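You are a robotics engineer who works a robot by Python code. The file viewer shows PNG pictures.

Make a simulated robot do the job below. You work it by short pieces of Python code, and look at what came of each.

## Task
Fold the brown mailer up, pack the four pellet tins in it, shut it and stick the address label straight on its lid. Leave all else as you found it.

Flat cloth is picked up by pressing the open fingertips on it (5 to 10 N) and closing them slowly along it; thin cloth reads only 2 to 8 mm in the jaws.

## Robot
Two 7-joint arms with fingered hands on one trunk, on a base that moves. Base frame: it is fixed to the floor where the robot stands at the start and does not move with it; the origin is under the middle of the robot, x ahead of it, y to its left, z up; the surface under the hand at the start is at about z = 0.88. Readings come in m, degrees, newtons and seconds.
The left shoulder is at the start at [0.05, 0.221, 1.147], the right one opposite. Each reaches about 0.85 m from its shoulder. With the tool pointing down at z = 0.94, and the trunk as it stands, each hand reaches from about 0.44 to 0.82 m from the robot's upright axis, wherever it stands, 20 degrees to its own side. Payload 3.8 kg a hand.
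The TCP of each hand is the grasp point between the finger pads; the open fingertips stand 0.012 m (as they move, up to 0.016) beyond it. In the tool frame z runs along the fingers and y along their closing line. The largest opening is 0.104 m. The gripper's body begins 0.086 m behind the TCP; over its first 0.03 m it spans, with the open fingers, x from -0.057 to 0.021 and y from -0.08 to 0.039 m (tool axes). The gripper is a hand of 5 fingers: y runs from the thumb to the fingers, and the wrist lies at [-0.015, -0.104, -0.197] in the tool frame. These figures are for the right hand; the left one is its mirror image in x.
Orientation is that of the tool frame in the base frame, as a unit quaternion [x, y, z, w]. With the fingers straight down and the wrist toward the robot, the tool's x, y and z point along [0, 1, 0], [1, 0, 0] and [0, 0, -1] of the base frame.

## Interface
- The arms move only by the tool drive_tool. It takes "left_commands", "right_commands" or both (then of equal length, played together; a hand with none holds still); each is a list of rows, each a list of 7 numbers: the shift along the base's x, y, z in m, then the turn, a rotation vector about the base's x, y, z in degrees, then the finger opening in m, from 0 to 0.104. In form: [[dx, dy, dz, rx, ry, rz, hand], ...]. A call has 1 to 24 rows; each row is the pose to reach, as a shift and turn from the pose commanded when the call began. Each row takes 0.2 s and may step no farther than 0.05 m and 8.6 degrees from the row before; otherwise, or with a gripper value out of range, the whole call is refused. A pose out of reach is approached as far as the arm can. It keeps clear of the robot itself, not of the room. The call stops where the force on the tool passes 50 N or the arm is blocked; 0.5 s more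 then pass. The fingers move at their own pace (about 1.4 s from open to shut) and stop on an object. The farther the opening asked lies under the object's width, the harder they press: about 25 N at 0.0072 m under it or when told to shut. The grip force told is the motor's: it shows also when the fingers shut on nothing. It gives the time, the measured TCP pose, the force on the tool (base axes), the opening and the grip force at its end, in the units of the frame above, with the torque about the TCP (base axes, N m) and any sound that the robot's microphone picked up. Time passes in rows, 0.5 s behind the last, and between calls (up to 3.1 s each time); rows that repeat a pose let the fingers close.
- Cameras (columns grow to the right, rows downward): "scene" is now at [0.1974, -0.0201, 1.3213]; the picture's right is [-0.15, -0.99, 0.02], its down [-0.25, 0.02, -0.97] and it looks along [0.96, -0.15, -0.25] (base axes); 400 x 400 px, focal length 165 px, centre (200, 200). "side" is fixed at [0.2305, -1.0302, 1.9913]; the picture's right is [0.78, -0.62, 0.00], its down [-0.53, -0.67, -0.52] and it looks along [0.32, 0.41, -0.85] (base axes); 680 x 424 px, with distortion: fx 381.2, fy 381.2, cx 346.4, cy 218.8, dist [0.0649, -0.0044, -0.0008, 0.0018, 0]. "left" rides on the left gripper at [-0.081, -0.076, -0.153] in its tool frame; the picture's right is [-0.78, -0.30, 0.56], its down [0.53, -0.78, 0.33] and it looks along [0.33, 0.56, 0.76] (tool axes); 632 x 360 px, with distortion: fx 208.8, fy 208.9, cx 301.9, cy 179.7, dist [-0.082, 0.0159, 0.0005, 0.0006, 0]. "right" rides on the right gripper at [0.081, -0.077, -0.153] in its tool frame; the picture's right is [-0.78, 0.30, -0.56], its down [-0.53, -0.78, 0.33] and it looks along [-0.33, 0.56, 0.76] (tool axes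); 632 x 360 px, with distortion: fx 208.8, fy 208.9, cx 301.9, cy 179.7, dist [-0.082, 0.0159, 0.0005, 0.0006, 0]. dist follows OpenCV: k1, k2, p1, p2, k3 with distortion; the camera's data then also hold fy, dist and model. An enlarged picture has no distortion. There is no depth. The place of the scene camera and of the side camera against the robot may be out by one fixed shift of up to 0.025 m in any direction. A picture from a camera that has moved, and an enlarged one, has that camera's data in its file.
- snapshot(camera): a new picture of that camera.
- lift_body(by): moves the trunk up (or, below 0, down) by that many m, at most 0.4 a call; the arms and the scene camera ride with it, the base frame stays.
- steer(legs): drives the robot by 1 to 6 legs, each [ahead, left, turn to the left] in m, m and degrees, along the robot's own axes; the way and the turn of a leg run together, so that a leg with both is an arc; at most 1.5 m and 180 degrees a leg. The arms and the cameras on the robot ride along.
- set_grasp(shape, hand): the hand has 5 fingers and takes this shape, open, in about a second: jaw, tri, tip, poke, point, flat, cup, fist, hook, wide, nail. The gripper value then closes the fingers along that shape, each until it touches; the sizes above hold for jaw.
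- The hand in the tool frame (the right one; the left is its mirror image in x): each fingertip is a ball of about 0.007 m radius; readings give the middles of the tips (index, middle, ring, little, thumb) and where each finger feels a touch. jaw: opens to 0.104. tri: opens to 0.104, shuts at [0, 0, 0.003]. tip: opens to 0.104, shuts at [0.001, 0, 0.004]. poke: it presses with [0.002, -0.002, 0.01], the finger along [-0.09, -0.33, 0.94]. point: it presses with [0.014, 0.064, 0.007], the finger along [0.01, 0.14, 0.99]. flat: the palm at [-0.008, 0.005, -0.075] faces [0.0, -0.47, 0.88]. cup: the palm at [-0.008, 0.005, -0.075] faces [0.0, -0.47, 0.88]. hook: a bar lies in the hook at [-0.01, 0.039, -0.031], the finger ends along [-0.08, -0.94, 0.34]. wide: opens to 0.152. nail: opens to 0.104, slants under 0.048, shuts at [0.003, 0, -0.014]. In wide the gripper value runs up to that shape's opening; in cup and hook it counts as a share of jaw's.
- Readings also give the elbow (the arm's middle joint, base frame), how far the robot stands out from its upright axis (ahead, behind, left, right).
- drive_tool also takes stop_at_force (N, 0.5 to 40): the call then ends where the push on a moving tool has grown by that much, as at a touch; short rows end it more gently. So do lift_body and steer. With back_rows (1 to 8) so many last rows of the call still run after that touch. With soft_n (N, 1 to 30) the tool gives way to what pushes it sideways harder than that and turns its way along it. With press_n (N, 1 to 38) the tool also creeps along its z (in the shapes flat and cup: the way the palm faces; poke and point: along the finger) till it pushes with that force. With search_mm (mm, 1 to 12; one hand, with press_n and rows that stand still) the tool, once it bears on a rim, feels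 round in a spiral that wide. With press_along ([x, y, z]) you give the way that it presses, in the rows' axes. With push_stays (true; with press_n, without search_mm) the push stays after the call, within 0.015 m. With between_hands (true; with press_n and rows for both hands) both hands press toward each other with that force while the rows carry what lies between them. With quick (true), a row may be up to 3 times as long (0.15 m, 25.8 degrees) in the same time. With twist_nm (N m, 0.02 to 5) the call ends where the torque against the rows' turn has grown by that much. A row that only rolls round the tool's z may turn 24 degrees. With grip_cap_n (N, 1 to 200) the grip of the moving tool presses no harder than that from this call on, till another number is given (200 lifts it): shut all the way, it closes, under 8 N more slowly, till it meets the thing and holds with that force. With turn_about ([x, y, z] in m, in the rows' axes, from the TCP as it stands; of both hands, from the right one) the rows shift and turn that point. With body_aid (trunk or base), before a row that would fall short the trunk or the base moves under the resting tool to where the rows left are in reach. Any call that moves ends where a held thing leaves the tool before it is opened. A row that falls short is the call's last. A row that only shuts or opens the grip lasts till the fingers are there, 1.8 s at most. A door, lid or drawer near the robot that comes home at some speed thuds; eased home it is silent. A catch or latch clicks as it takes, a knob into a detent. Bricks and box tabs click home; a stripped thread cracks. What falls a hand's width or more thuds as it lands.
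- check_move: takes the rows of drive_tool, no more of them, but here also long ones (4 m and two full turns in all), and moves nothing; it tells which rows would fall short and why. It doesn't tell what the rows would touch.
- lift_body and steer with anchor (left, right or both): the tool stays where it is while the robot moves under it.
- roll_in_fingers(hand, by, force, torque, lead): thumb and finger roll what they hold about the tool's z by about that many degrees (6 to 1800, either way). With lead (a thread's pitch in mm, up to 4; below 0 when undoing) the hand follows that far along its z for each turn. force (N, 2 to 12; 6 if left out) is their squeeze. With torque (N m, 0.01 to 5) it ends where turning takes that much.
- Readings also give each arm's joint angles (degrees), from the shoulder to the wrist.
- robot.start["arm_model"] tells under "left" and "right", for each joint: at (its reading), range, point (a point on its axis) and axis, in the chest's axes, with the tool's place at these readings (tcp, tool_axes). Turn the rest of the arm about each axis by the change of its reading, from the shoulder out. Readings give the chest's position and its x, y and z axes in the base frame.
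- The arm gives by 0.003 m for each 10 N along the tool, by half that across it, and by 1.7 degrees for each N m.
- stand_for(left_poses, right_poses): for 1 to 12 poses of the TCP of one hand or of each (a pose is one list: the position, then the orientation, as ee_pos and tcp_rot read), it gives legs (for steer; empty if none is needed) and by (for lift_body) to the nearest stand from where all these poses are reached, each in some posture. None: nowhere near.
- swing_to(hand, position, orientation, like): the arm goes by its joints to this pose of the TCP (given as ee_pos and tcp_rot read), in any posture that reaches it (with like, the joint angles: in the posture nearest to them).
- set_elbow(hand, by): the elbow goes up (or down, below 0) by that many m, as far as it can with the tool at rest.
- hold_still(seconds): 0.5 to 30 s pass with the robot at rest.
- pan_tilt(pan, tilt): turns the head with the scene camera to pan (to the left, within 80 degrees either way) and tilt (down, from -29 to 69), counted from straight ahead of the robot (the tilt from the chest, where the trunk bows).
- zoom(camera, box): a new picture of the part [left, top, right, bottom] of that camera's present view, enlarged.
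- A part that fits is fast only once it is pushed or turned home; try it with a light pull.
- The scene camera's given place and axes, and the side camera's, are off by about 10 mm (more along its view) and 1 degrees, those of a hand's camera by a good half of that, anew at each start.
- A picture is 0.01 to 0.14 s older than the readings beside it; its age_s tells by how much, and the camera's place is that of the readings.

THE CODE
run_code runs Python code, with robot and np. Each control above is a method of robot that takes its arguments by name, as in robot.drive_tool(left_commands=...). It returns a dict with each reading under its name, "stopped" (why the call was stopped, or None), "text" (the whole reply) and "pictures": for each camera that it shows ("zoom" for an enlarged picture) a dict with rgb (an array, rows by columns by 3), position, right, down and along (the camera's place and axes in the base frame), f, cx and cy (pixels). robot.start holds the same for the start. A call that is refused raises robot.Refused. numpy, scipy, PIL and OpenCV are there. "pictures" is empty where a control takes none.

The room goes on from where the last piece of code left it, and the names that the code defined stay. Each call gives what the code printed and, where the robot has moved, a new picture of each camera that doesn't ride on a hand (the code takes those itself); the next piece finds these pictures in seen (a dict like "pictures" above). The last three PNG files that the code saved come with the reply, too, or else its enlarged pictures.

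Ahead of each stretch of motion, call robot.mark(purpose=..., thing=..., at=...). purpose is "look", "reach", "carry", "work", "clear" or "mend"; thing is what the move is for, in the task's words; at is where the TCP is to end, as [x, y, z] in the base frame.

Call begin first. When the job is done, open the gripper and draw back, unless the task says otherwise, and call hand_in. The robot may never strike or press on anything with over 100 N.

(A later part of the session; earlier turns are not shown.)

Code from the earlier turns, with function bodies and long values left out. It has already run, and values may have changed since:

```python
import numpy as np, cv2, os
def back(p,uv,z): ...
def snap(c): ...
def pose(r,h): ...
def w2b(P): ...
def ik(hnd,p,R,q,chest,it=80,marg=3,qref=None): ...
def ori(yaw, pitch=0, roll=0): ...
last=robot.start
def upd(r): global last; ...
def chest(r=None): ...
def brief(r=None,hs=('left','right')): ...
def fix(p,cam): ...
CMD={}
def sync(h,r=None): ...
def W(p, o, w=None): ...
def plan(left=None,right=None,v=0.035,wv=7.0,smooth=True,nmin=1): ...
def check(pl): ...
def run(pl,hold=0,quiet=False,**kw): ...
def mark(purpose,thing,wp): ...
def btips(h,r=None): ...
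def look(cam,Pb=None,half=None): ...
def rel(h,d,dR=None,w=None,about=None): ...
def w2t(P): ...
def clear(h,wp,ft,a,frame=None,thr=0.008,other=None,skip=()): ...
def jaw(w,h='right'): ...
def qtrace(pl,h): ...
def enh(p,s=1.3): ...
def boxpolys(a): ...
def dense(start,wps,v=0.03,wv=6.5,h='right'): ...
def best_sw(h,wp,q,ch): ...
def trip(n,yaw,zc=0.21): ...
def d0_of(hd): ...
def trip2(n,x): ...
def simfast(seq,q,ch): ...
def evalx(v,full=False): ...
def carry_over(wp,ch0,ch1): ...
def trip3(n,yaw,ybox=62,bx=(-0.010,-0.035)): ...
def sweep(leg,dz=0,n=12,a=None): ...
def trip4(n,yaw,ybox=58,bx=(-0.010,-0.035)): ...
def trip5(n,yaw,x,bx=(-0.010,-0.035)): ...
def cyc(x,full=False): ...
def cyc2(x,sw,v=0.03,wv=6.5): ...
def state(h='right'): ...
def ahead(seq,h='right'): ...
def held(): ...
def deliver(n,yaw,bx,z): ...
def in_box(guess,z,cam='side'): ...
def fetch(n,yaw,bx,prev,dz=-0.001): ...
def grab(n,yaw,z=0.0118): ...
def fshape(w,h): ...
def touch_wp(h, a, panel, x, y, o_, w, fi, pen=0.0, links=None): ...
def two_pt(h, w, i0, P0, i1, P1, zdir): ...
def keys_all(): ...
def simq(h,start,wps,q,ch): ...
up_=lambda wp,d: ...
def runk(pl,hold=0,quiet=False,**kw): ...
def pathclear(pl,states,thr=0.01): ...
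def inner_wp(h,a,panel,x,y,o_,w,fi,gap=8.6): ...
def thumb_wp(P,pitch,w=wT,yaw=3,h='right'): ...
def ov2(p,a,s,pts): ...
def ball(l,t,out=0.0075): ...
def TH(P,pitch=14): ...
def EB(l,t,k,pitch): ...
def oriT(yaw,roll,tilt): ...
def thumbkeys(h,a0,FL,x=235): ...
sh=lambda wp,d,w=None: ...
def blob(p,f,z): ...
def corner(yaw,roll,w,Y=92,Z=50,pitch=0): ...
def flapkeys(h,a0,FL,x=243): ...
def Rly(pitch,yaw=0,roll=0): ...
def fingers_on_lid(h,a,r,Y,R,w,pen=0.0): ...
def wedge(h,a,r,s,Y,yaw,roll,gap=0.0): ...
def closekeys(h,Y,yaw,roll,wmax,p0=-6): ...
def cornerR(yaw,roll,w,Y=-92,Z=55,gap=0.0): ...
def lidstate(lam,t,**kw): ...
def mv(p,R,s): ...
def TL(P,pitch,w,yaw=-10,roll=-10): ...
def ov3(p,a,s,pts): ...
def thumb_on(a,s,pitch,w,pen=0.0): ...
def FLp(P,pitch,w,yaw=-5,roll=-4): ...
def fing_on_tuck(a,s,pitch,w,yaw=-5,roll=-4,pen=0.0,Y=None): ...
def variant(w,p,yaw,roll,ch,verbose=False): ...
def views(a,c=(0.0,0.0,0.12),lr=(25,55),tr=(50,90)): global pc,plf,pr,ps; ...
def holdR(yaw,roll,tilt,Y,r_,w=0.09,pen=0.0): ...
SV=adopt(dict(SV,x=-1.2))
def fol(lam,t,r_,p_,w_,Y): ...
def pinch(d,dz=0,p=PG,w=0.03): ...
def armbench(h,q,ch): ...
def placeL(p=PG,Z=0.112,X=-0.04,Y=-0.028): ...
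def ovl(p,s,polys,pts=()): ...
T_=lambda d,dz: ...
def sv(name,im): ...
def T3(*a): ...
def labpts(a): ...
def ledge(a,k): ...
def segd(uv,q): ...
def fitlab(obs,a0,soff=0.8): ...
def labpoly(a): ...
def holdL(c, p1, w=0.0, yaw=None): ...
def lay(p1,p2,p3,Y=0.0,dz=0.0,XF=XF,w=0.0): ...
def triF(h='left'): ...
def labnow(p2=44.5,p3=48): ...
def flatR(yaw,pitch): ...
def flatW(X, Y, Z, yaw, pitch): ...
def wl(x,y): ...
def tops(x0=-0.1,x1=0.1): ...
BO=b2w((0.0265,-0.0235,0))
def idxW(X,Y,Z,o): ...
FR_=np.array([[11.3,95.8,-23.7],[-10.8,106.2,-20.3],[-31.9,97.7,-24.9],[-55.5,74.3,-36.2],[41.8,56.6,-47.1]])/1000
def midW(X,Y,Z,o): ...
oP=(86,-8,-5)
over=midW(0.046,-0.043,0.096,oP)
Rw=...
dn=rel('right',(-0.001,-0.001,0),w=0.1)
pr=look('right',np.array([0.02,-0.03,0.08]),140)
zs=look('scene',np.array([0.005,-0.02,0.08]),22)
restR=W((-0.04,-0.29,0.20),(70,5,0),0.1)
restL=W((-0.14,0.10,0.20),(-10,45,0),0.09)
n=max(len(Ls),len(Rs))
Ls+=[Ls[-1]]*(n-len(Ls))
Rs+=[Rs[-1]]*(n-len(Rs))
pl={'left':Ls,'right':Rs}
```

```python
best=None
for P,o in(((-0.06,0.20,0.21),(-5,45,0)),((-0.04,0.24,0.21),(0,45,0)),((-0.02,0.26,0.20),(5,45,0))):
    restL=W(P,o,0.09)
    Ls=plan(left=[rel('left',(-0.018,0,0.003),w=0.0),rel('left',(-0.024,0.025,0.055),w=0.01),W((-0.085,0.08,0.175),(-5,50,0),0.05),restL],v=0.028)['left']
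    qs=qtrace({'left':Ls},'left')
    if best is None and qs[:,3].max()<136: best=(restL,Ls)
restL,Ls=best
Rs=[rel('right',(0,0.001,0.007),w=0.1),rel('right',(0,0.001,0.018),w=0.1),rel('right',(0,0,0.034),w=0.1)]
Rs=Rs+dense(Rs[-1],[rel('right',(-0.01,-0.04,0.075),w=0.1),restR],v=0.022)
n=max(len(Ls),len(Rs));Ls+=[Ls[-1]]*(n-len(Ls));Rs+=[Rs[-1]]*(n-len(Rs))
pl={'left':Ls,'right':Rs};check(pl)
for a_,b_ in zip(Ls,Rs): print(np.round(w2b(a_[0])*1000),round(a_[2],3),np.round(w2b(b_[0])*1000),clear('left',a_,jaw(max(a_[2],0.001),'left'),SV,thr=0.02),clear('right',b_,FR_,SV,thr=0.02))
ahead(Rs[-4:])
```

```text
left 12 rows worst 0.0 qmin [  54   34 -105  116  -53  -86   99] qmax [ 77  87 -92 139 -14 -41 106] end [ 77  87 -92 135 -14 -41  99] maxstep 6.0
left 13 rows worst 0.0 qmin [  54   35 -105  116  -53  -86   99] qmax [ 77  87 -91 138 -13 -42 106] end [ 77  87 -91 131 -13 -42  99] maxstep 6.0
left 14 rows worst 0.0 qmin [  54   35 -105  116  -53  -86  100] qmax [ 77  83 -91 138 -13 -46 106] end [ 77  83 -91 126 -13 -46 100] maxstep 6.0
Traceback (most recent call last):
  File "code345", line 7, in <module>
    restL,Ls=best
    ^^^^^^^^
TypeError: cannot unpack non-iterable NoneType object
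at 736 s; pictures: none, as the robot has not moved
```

```python
restL=W((-0.02,0.25,0.20),(5,45,0),0.09)
Ls=plan(left=[rel('left',(-0.018,0,0.003),w=0.0),rel('left',(-0.022,0.015,0.060),w=0.006),W((-0.066,0.06,0.165),(-3,52,0),0.04),restL],v=0.028)['left']
qs=qtrace({'left':Ls},'left')
Rs=[rel('right',(0,0.001,0.007),w=0.1),rel('right',(0,0.001,0.018),w=0.1),rel('right',(0,0,0.034),w=0.1)]
Rs=Rs+dense(Rs[-1],[rel('right',(-0.01,-0.04,0.075),w=0.1),restR],v=0.018)
n=max(len(Ls),len(Rs));Ls+=[Ls[-1]]*(n-len(Ls));Rs+=[Rs[-1]]*(n-len(Rs))
pl={'left':Ls,'right':Rs};check(pl)
for a_,b_ in zip(Ls,Rs): print(np.round(w2b(a_[0])*1000),round(a_[2],3),np.round(w2b(b_[0])*1000),clear('left',a_,jaw(max(a_[2],0.001),'left'),SV,thr=0.02),clear('right',b_,FR_,SV,thr=0.02))
ahead(Rs[-4:])
```

```text
left 14 rows worst 0.0 qmin [  54   34 -105  116  -53  -86   99] qmax [ 75  82 -90 132 -13 -48 106] end [ 75  82 -90 127 -13 -48  99] maxstep 6.0
every row is in reach
left fingertips at the last pose, as now bent (base frame): [[0.571, -0.142, 1.075], [0.575, -0.126, 1.077], [0.528, -0.096, 1.121], [0.527, -0.084, 1.123], [0.568, -0.132, 1.073]]
right fingertips at the last pose, as now bent (base frame): [[0.423, -0.556, 1.103], [0.448, -0.562, 1.101], [0.458, -0.583, 1.103], [0.461, -0.616, 1.114], [0.375, -0.569, 1.124]]
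[-109.  -38.   70.] 0.001 [  26. -148.   82.] {'little3-f': 18, 'ring2-f': 17, 'ring3-f': 9, 'middle3-f': 8, 'index2-f': 17, 'middle2-f': 12, 'thumb3-f': 19, 'index3-f': 10, 'middle3-l': 19, 'middle3-t': 18, 'index3-t': 20} {'ring3-b': 19, 'ring3-l': 12, 'middle3-l': 5, 'index2-l': 19, 'middle2-l': 16, 'index3-l': 8}
[-111.  -31.   99.] 0.004 [  26. -148.   93.] {} {'middle3-l': 16, 'index3-l': 19}
[-113.  -23.  125.] 0.007 [  26. -149.  109.] {} {}
[-106.   -7.  139.] 0.016 [  24. -160.  123.] {} {}
[-91.  16. 150.] 0.025 [  22. -172.  135.] {} {}
[-75.  42. 160.] 0.034 [  18. -183.  146.] {} {}
[-63.  67. 167.] 0.042 [  14. -195.  155.] {} {}
[-55.  90. 174.] 0.049 [   9. -208.  163.] {} {}
[-47. 115. 180.] 0.056 [   3. -221.  171.] {} {}
[-39. 141. 186.] 0.063 [  -4. -234.  179.] {} {}
[-33. 167. 191.] 0.069 [ -12. -247.  186.] {} {}
[-28. 194. 196.] 0.076 [ -20. -261.  192.] {} {}
[-23. 222. 198.] 0.083 [ -30. -275.  196.] {} {}
[-20. 250. 200.] 0.09 [ -40. -290.  200.] {} {}
  ahead: err 0.0001 [265. 198. 115. 354. 509.] [ 71.  65. -58.  94. 110. -71. -44.]
at 736 s; pictures: scene, side
```

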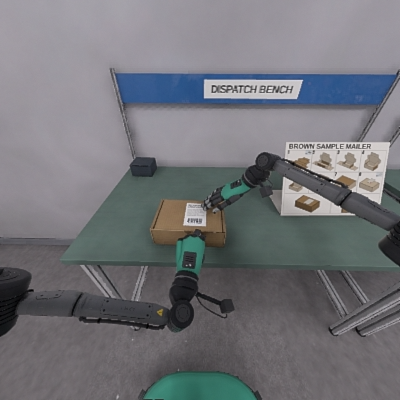

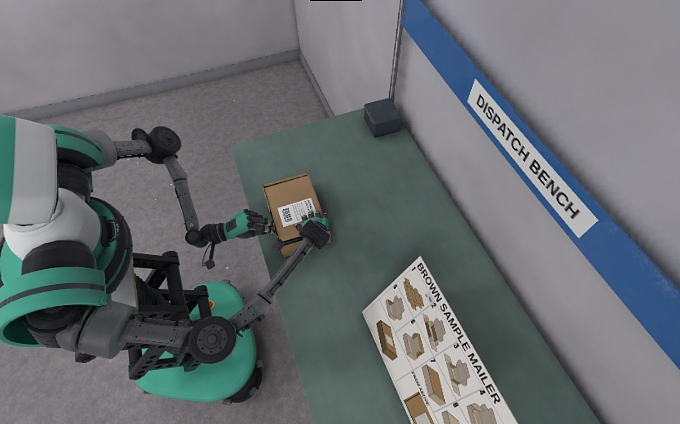

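```python
ps=look('side');Wl=w2t(back(ps,np.array([[100.,97.],[250.,68.]]),0.0));print('wall base (table)',np.round(Wl,2))
q=np.array(last['left_joint angles']);ch=chest();els=[]
for p,R_,w in Ls: q,e,pts=ik('left',p,R_,q,ch,marg=1);els.append(w2t(pts[3]))
els=np.array(els);print('elbow max Y',np.round(els[:,1].max(),2))
if Wl[:,1].min()-els[:,1].max()>0.2:
    Ls2=[rel('left',(-0.012,0,0.001),w=0.0),rel('left',(-0.019,0.003,0.016),w=0.0)]+Ls[1:];Rs2=Rs+[Rs[-1]]
    mark('clear','brown mailer',restL)
    r=runk({'left':Ls2,'right':Rs2})
    z1=look('side',np.array([0.0,-0.02,0.08]),32); zs=look('scene',np.array([0.0,0,0.06]),42)
    sv('a.png',enh(z1,1.6));sv('b.png',enh(zs,2.2));sv('c.png',tops(-0.11,0.11))
```

```text
wall base (table) [[-0.84  2.17 -0.88]
 [ 0.28  2.11 -0.88]]
elbow max Y 0.52
t 739.8 stopped: None
left box [-25.7 251.5 198.7] F(box) [ 0.2 -0.2  0. ] w 0.0902 gf 0.1 tri q [71.6, 82.8, -85.5, 127.6, -11.6, -47.5, 98.2]
right box [ -40.9 -290.9  195.3] F(box) [-0.2  0.3 -0.2] w 0.0001 gf 0.1 flat q [71.2, 64.8, -58.1, 93.8, 108.5, -72.4, -42.9]
  > left joints allow a turn about the tool's z of: [30.0, -110.0]
  > right joints allow a turn about the tool's z of: [220.0, -130.0]
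at 740 s; pictures: scene, side, a.png, b.png, c.png
```

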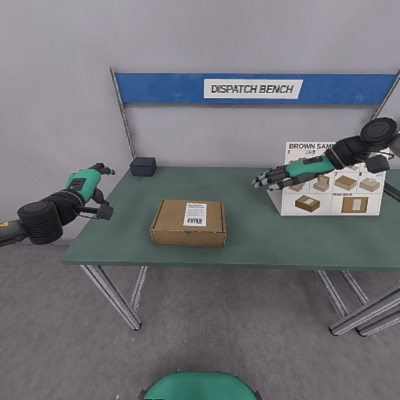

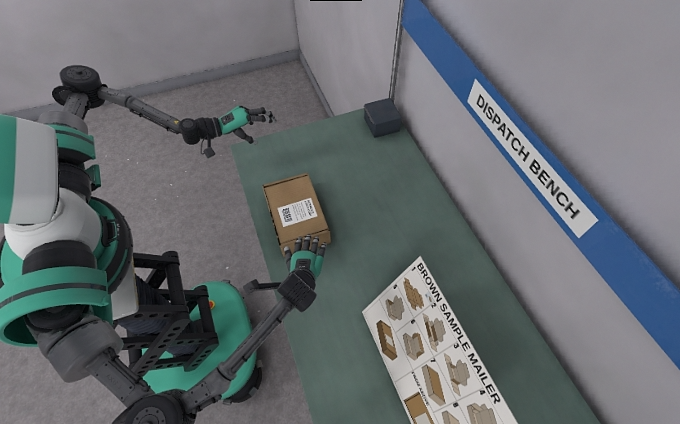

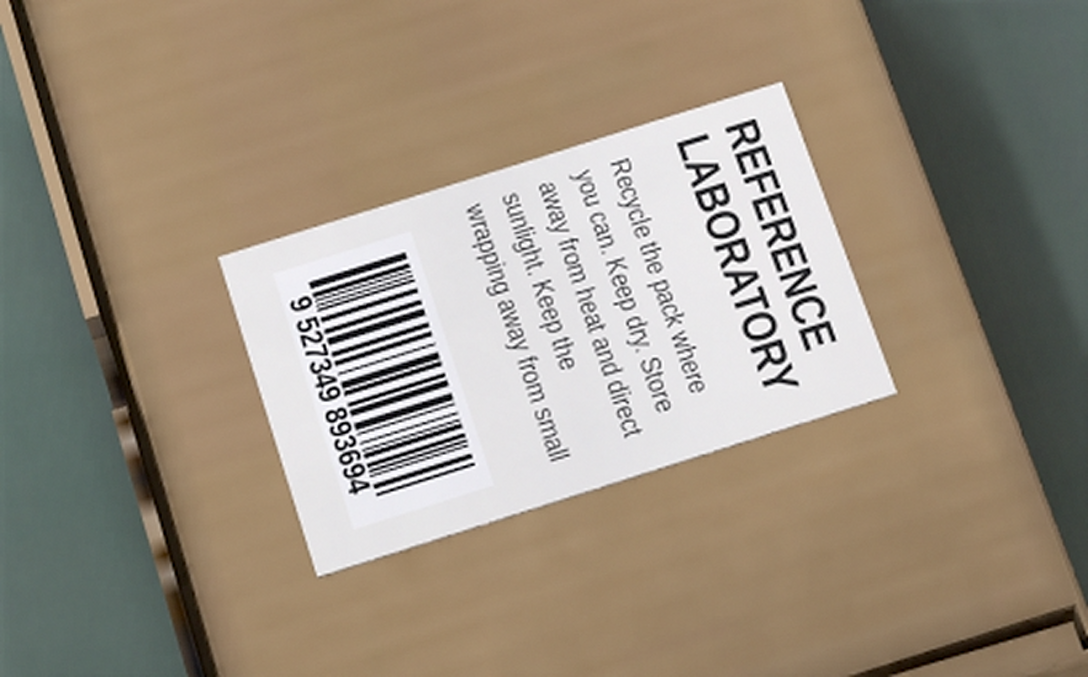

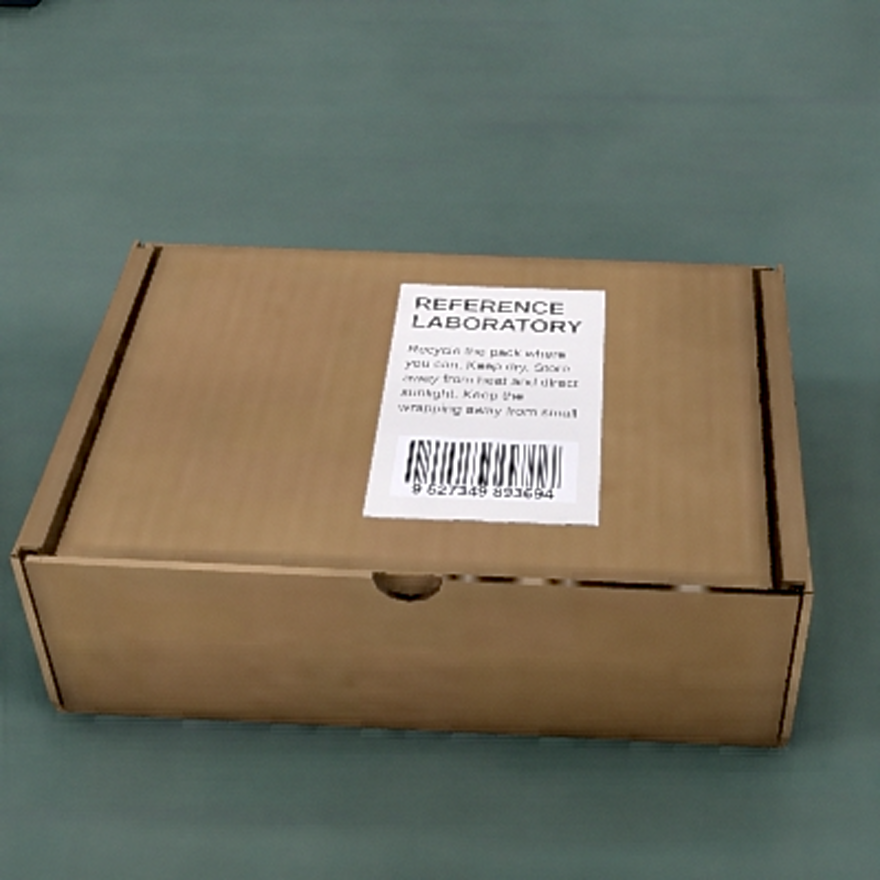

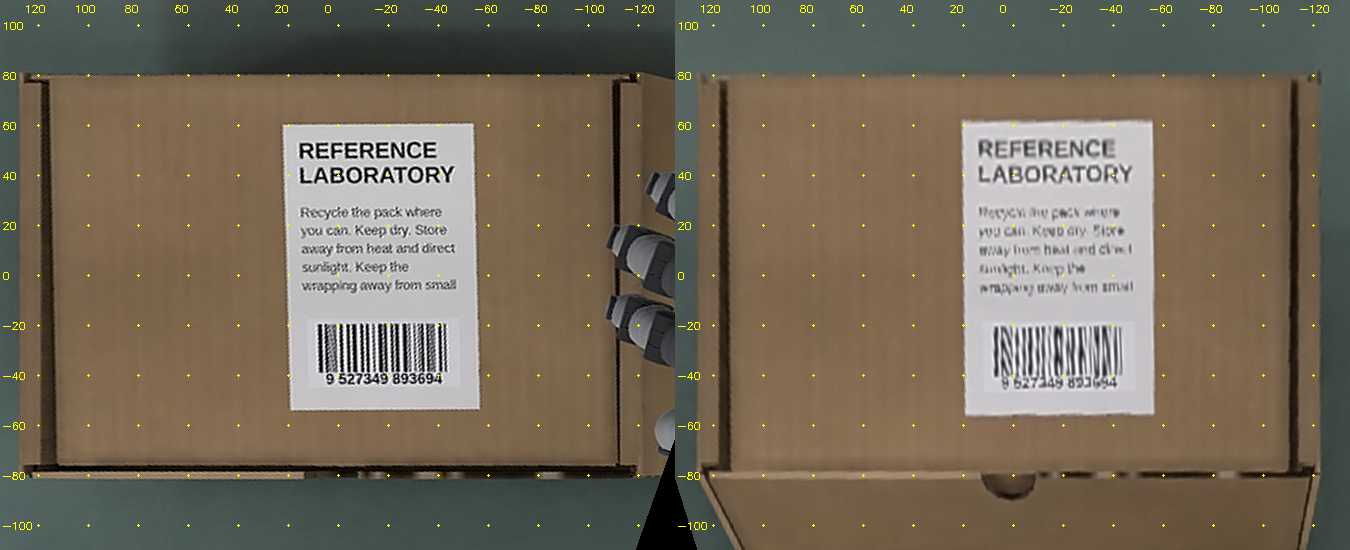

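```python
mark('clear','brown mailer',pose(last,'right')[0])
r=upd(robot.set_grasp(shape='jaw',hand='right'));brief()
p0=robot.start['pictures']['side']['rgb'];p1=snap('side')['rgb']
sv('a.png',np.vstack([cv2.resize(p[60:424,200:560],None,fx=1.8,fy=1.8,interpolation=cv2.INTER_CUBIC) for p in (p0,p1)]))
zr=look('right',np.array([0.0,-0.02,0.08]),55); zl=look('left');zq=look('side',np.array([0,0,0.05]),60)
sv('b.png',enh(zr,1.7));sv('c.png',enh(zq,1.6))
z1=look('side',np.array([0.0,-0.02,0.08]),32)
C=w2b(back(fix(z1,'side'),np.array([[219,256],[782,82],[897,392],[318,576]])/1.6,BO[2]+0.079))*1000
print(np.round(C,1),'label yaw',np.round(np.degrees([np.arctan2(*(C[1]-C[0])[[1,0]]),np.arctan2(*(C[2]-C[3])[[1,0]]),np.arctan2(-(C[1]-C[2])[0],(C[1]-C[2])[1]),np.arctan2(-(C[0]-C[3])[0],(C[0]-C[3])[1])]),1))
```

```text
t 740.7 stopped: None
left box [-25.7 251.3 198.6] F(box) [0.2 0.2 0. ] w 0.0903 gf 0.1 tri q [71.6, 82.8, -85.5, 127.6, -11.6, -47.6, 98.2]
right box [ -41.  -290.6  195.2] F(box) [ 0.3  0.  -0.2] w 0.0974 gf 0.0 jaw q [71.2, 64.8, -58.2, 93.8, 108.5, -72.5, -42.9]
[[-54.   19.5  79. ]
 [ 60.1  22.3  79. ]
 [ 60.6 -53.7  79. ]
 [-53.6 -56.4  79. ]] label yaw [1.4 1.3 0.4 0.3]
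at 741 s; pictures: scene, side, a.png, b.png, c.png
```

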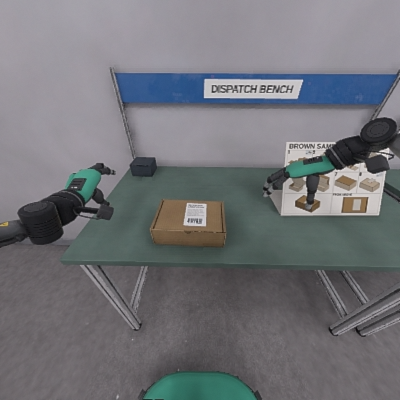

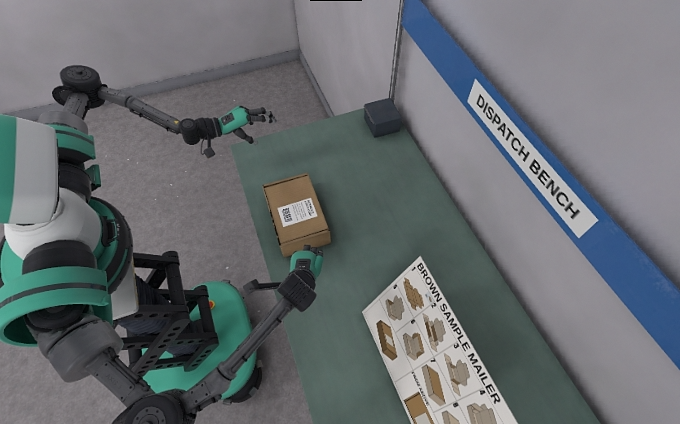

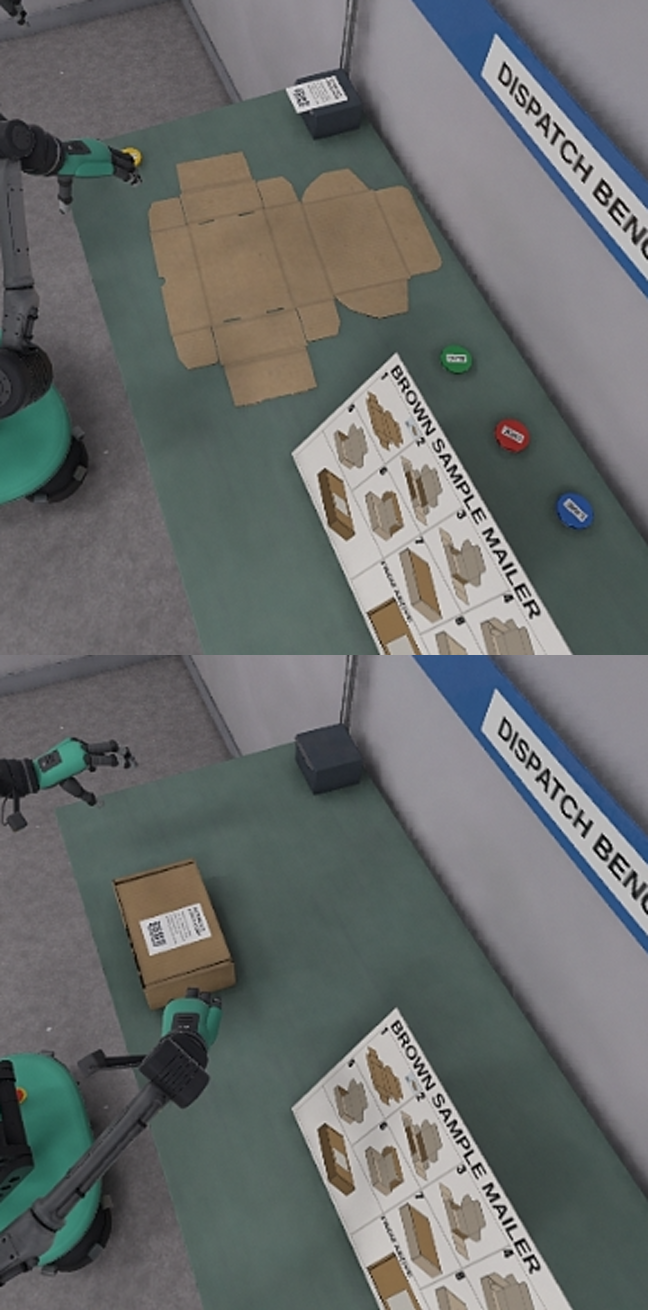

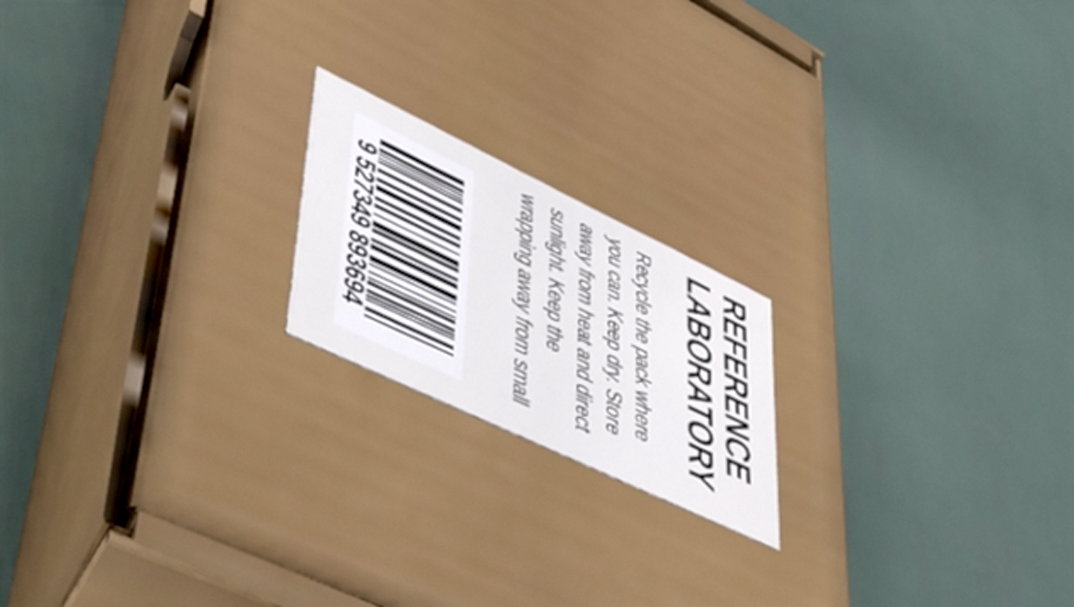

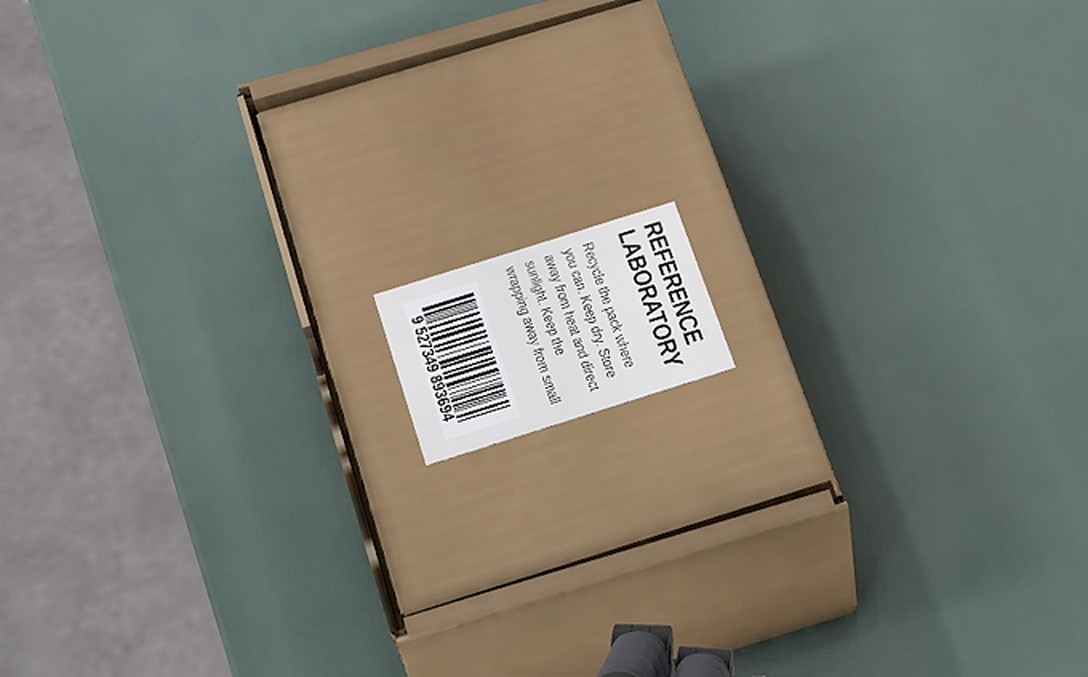

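Request:
hand_in()

```text
Handed in.
```

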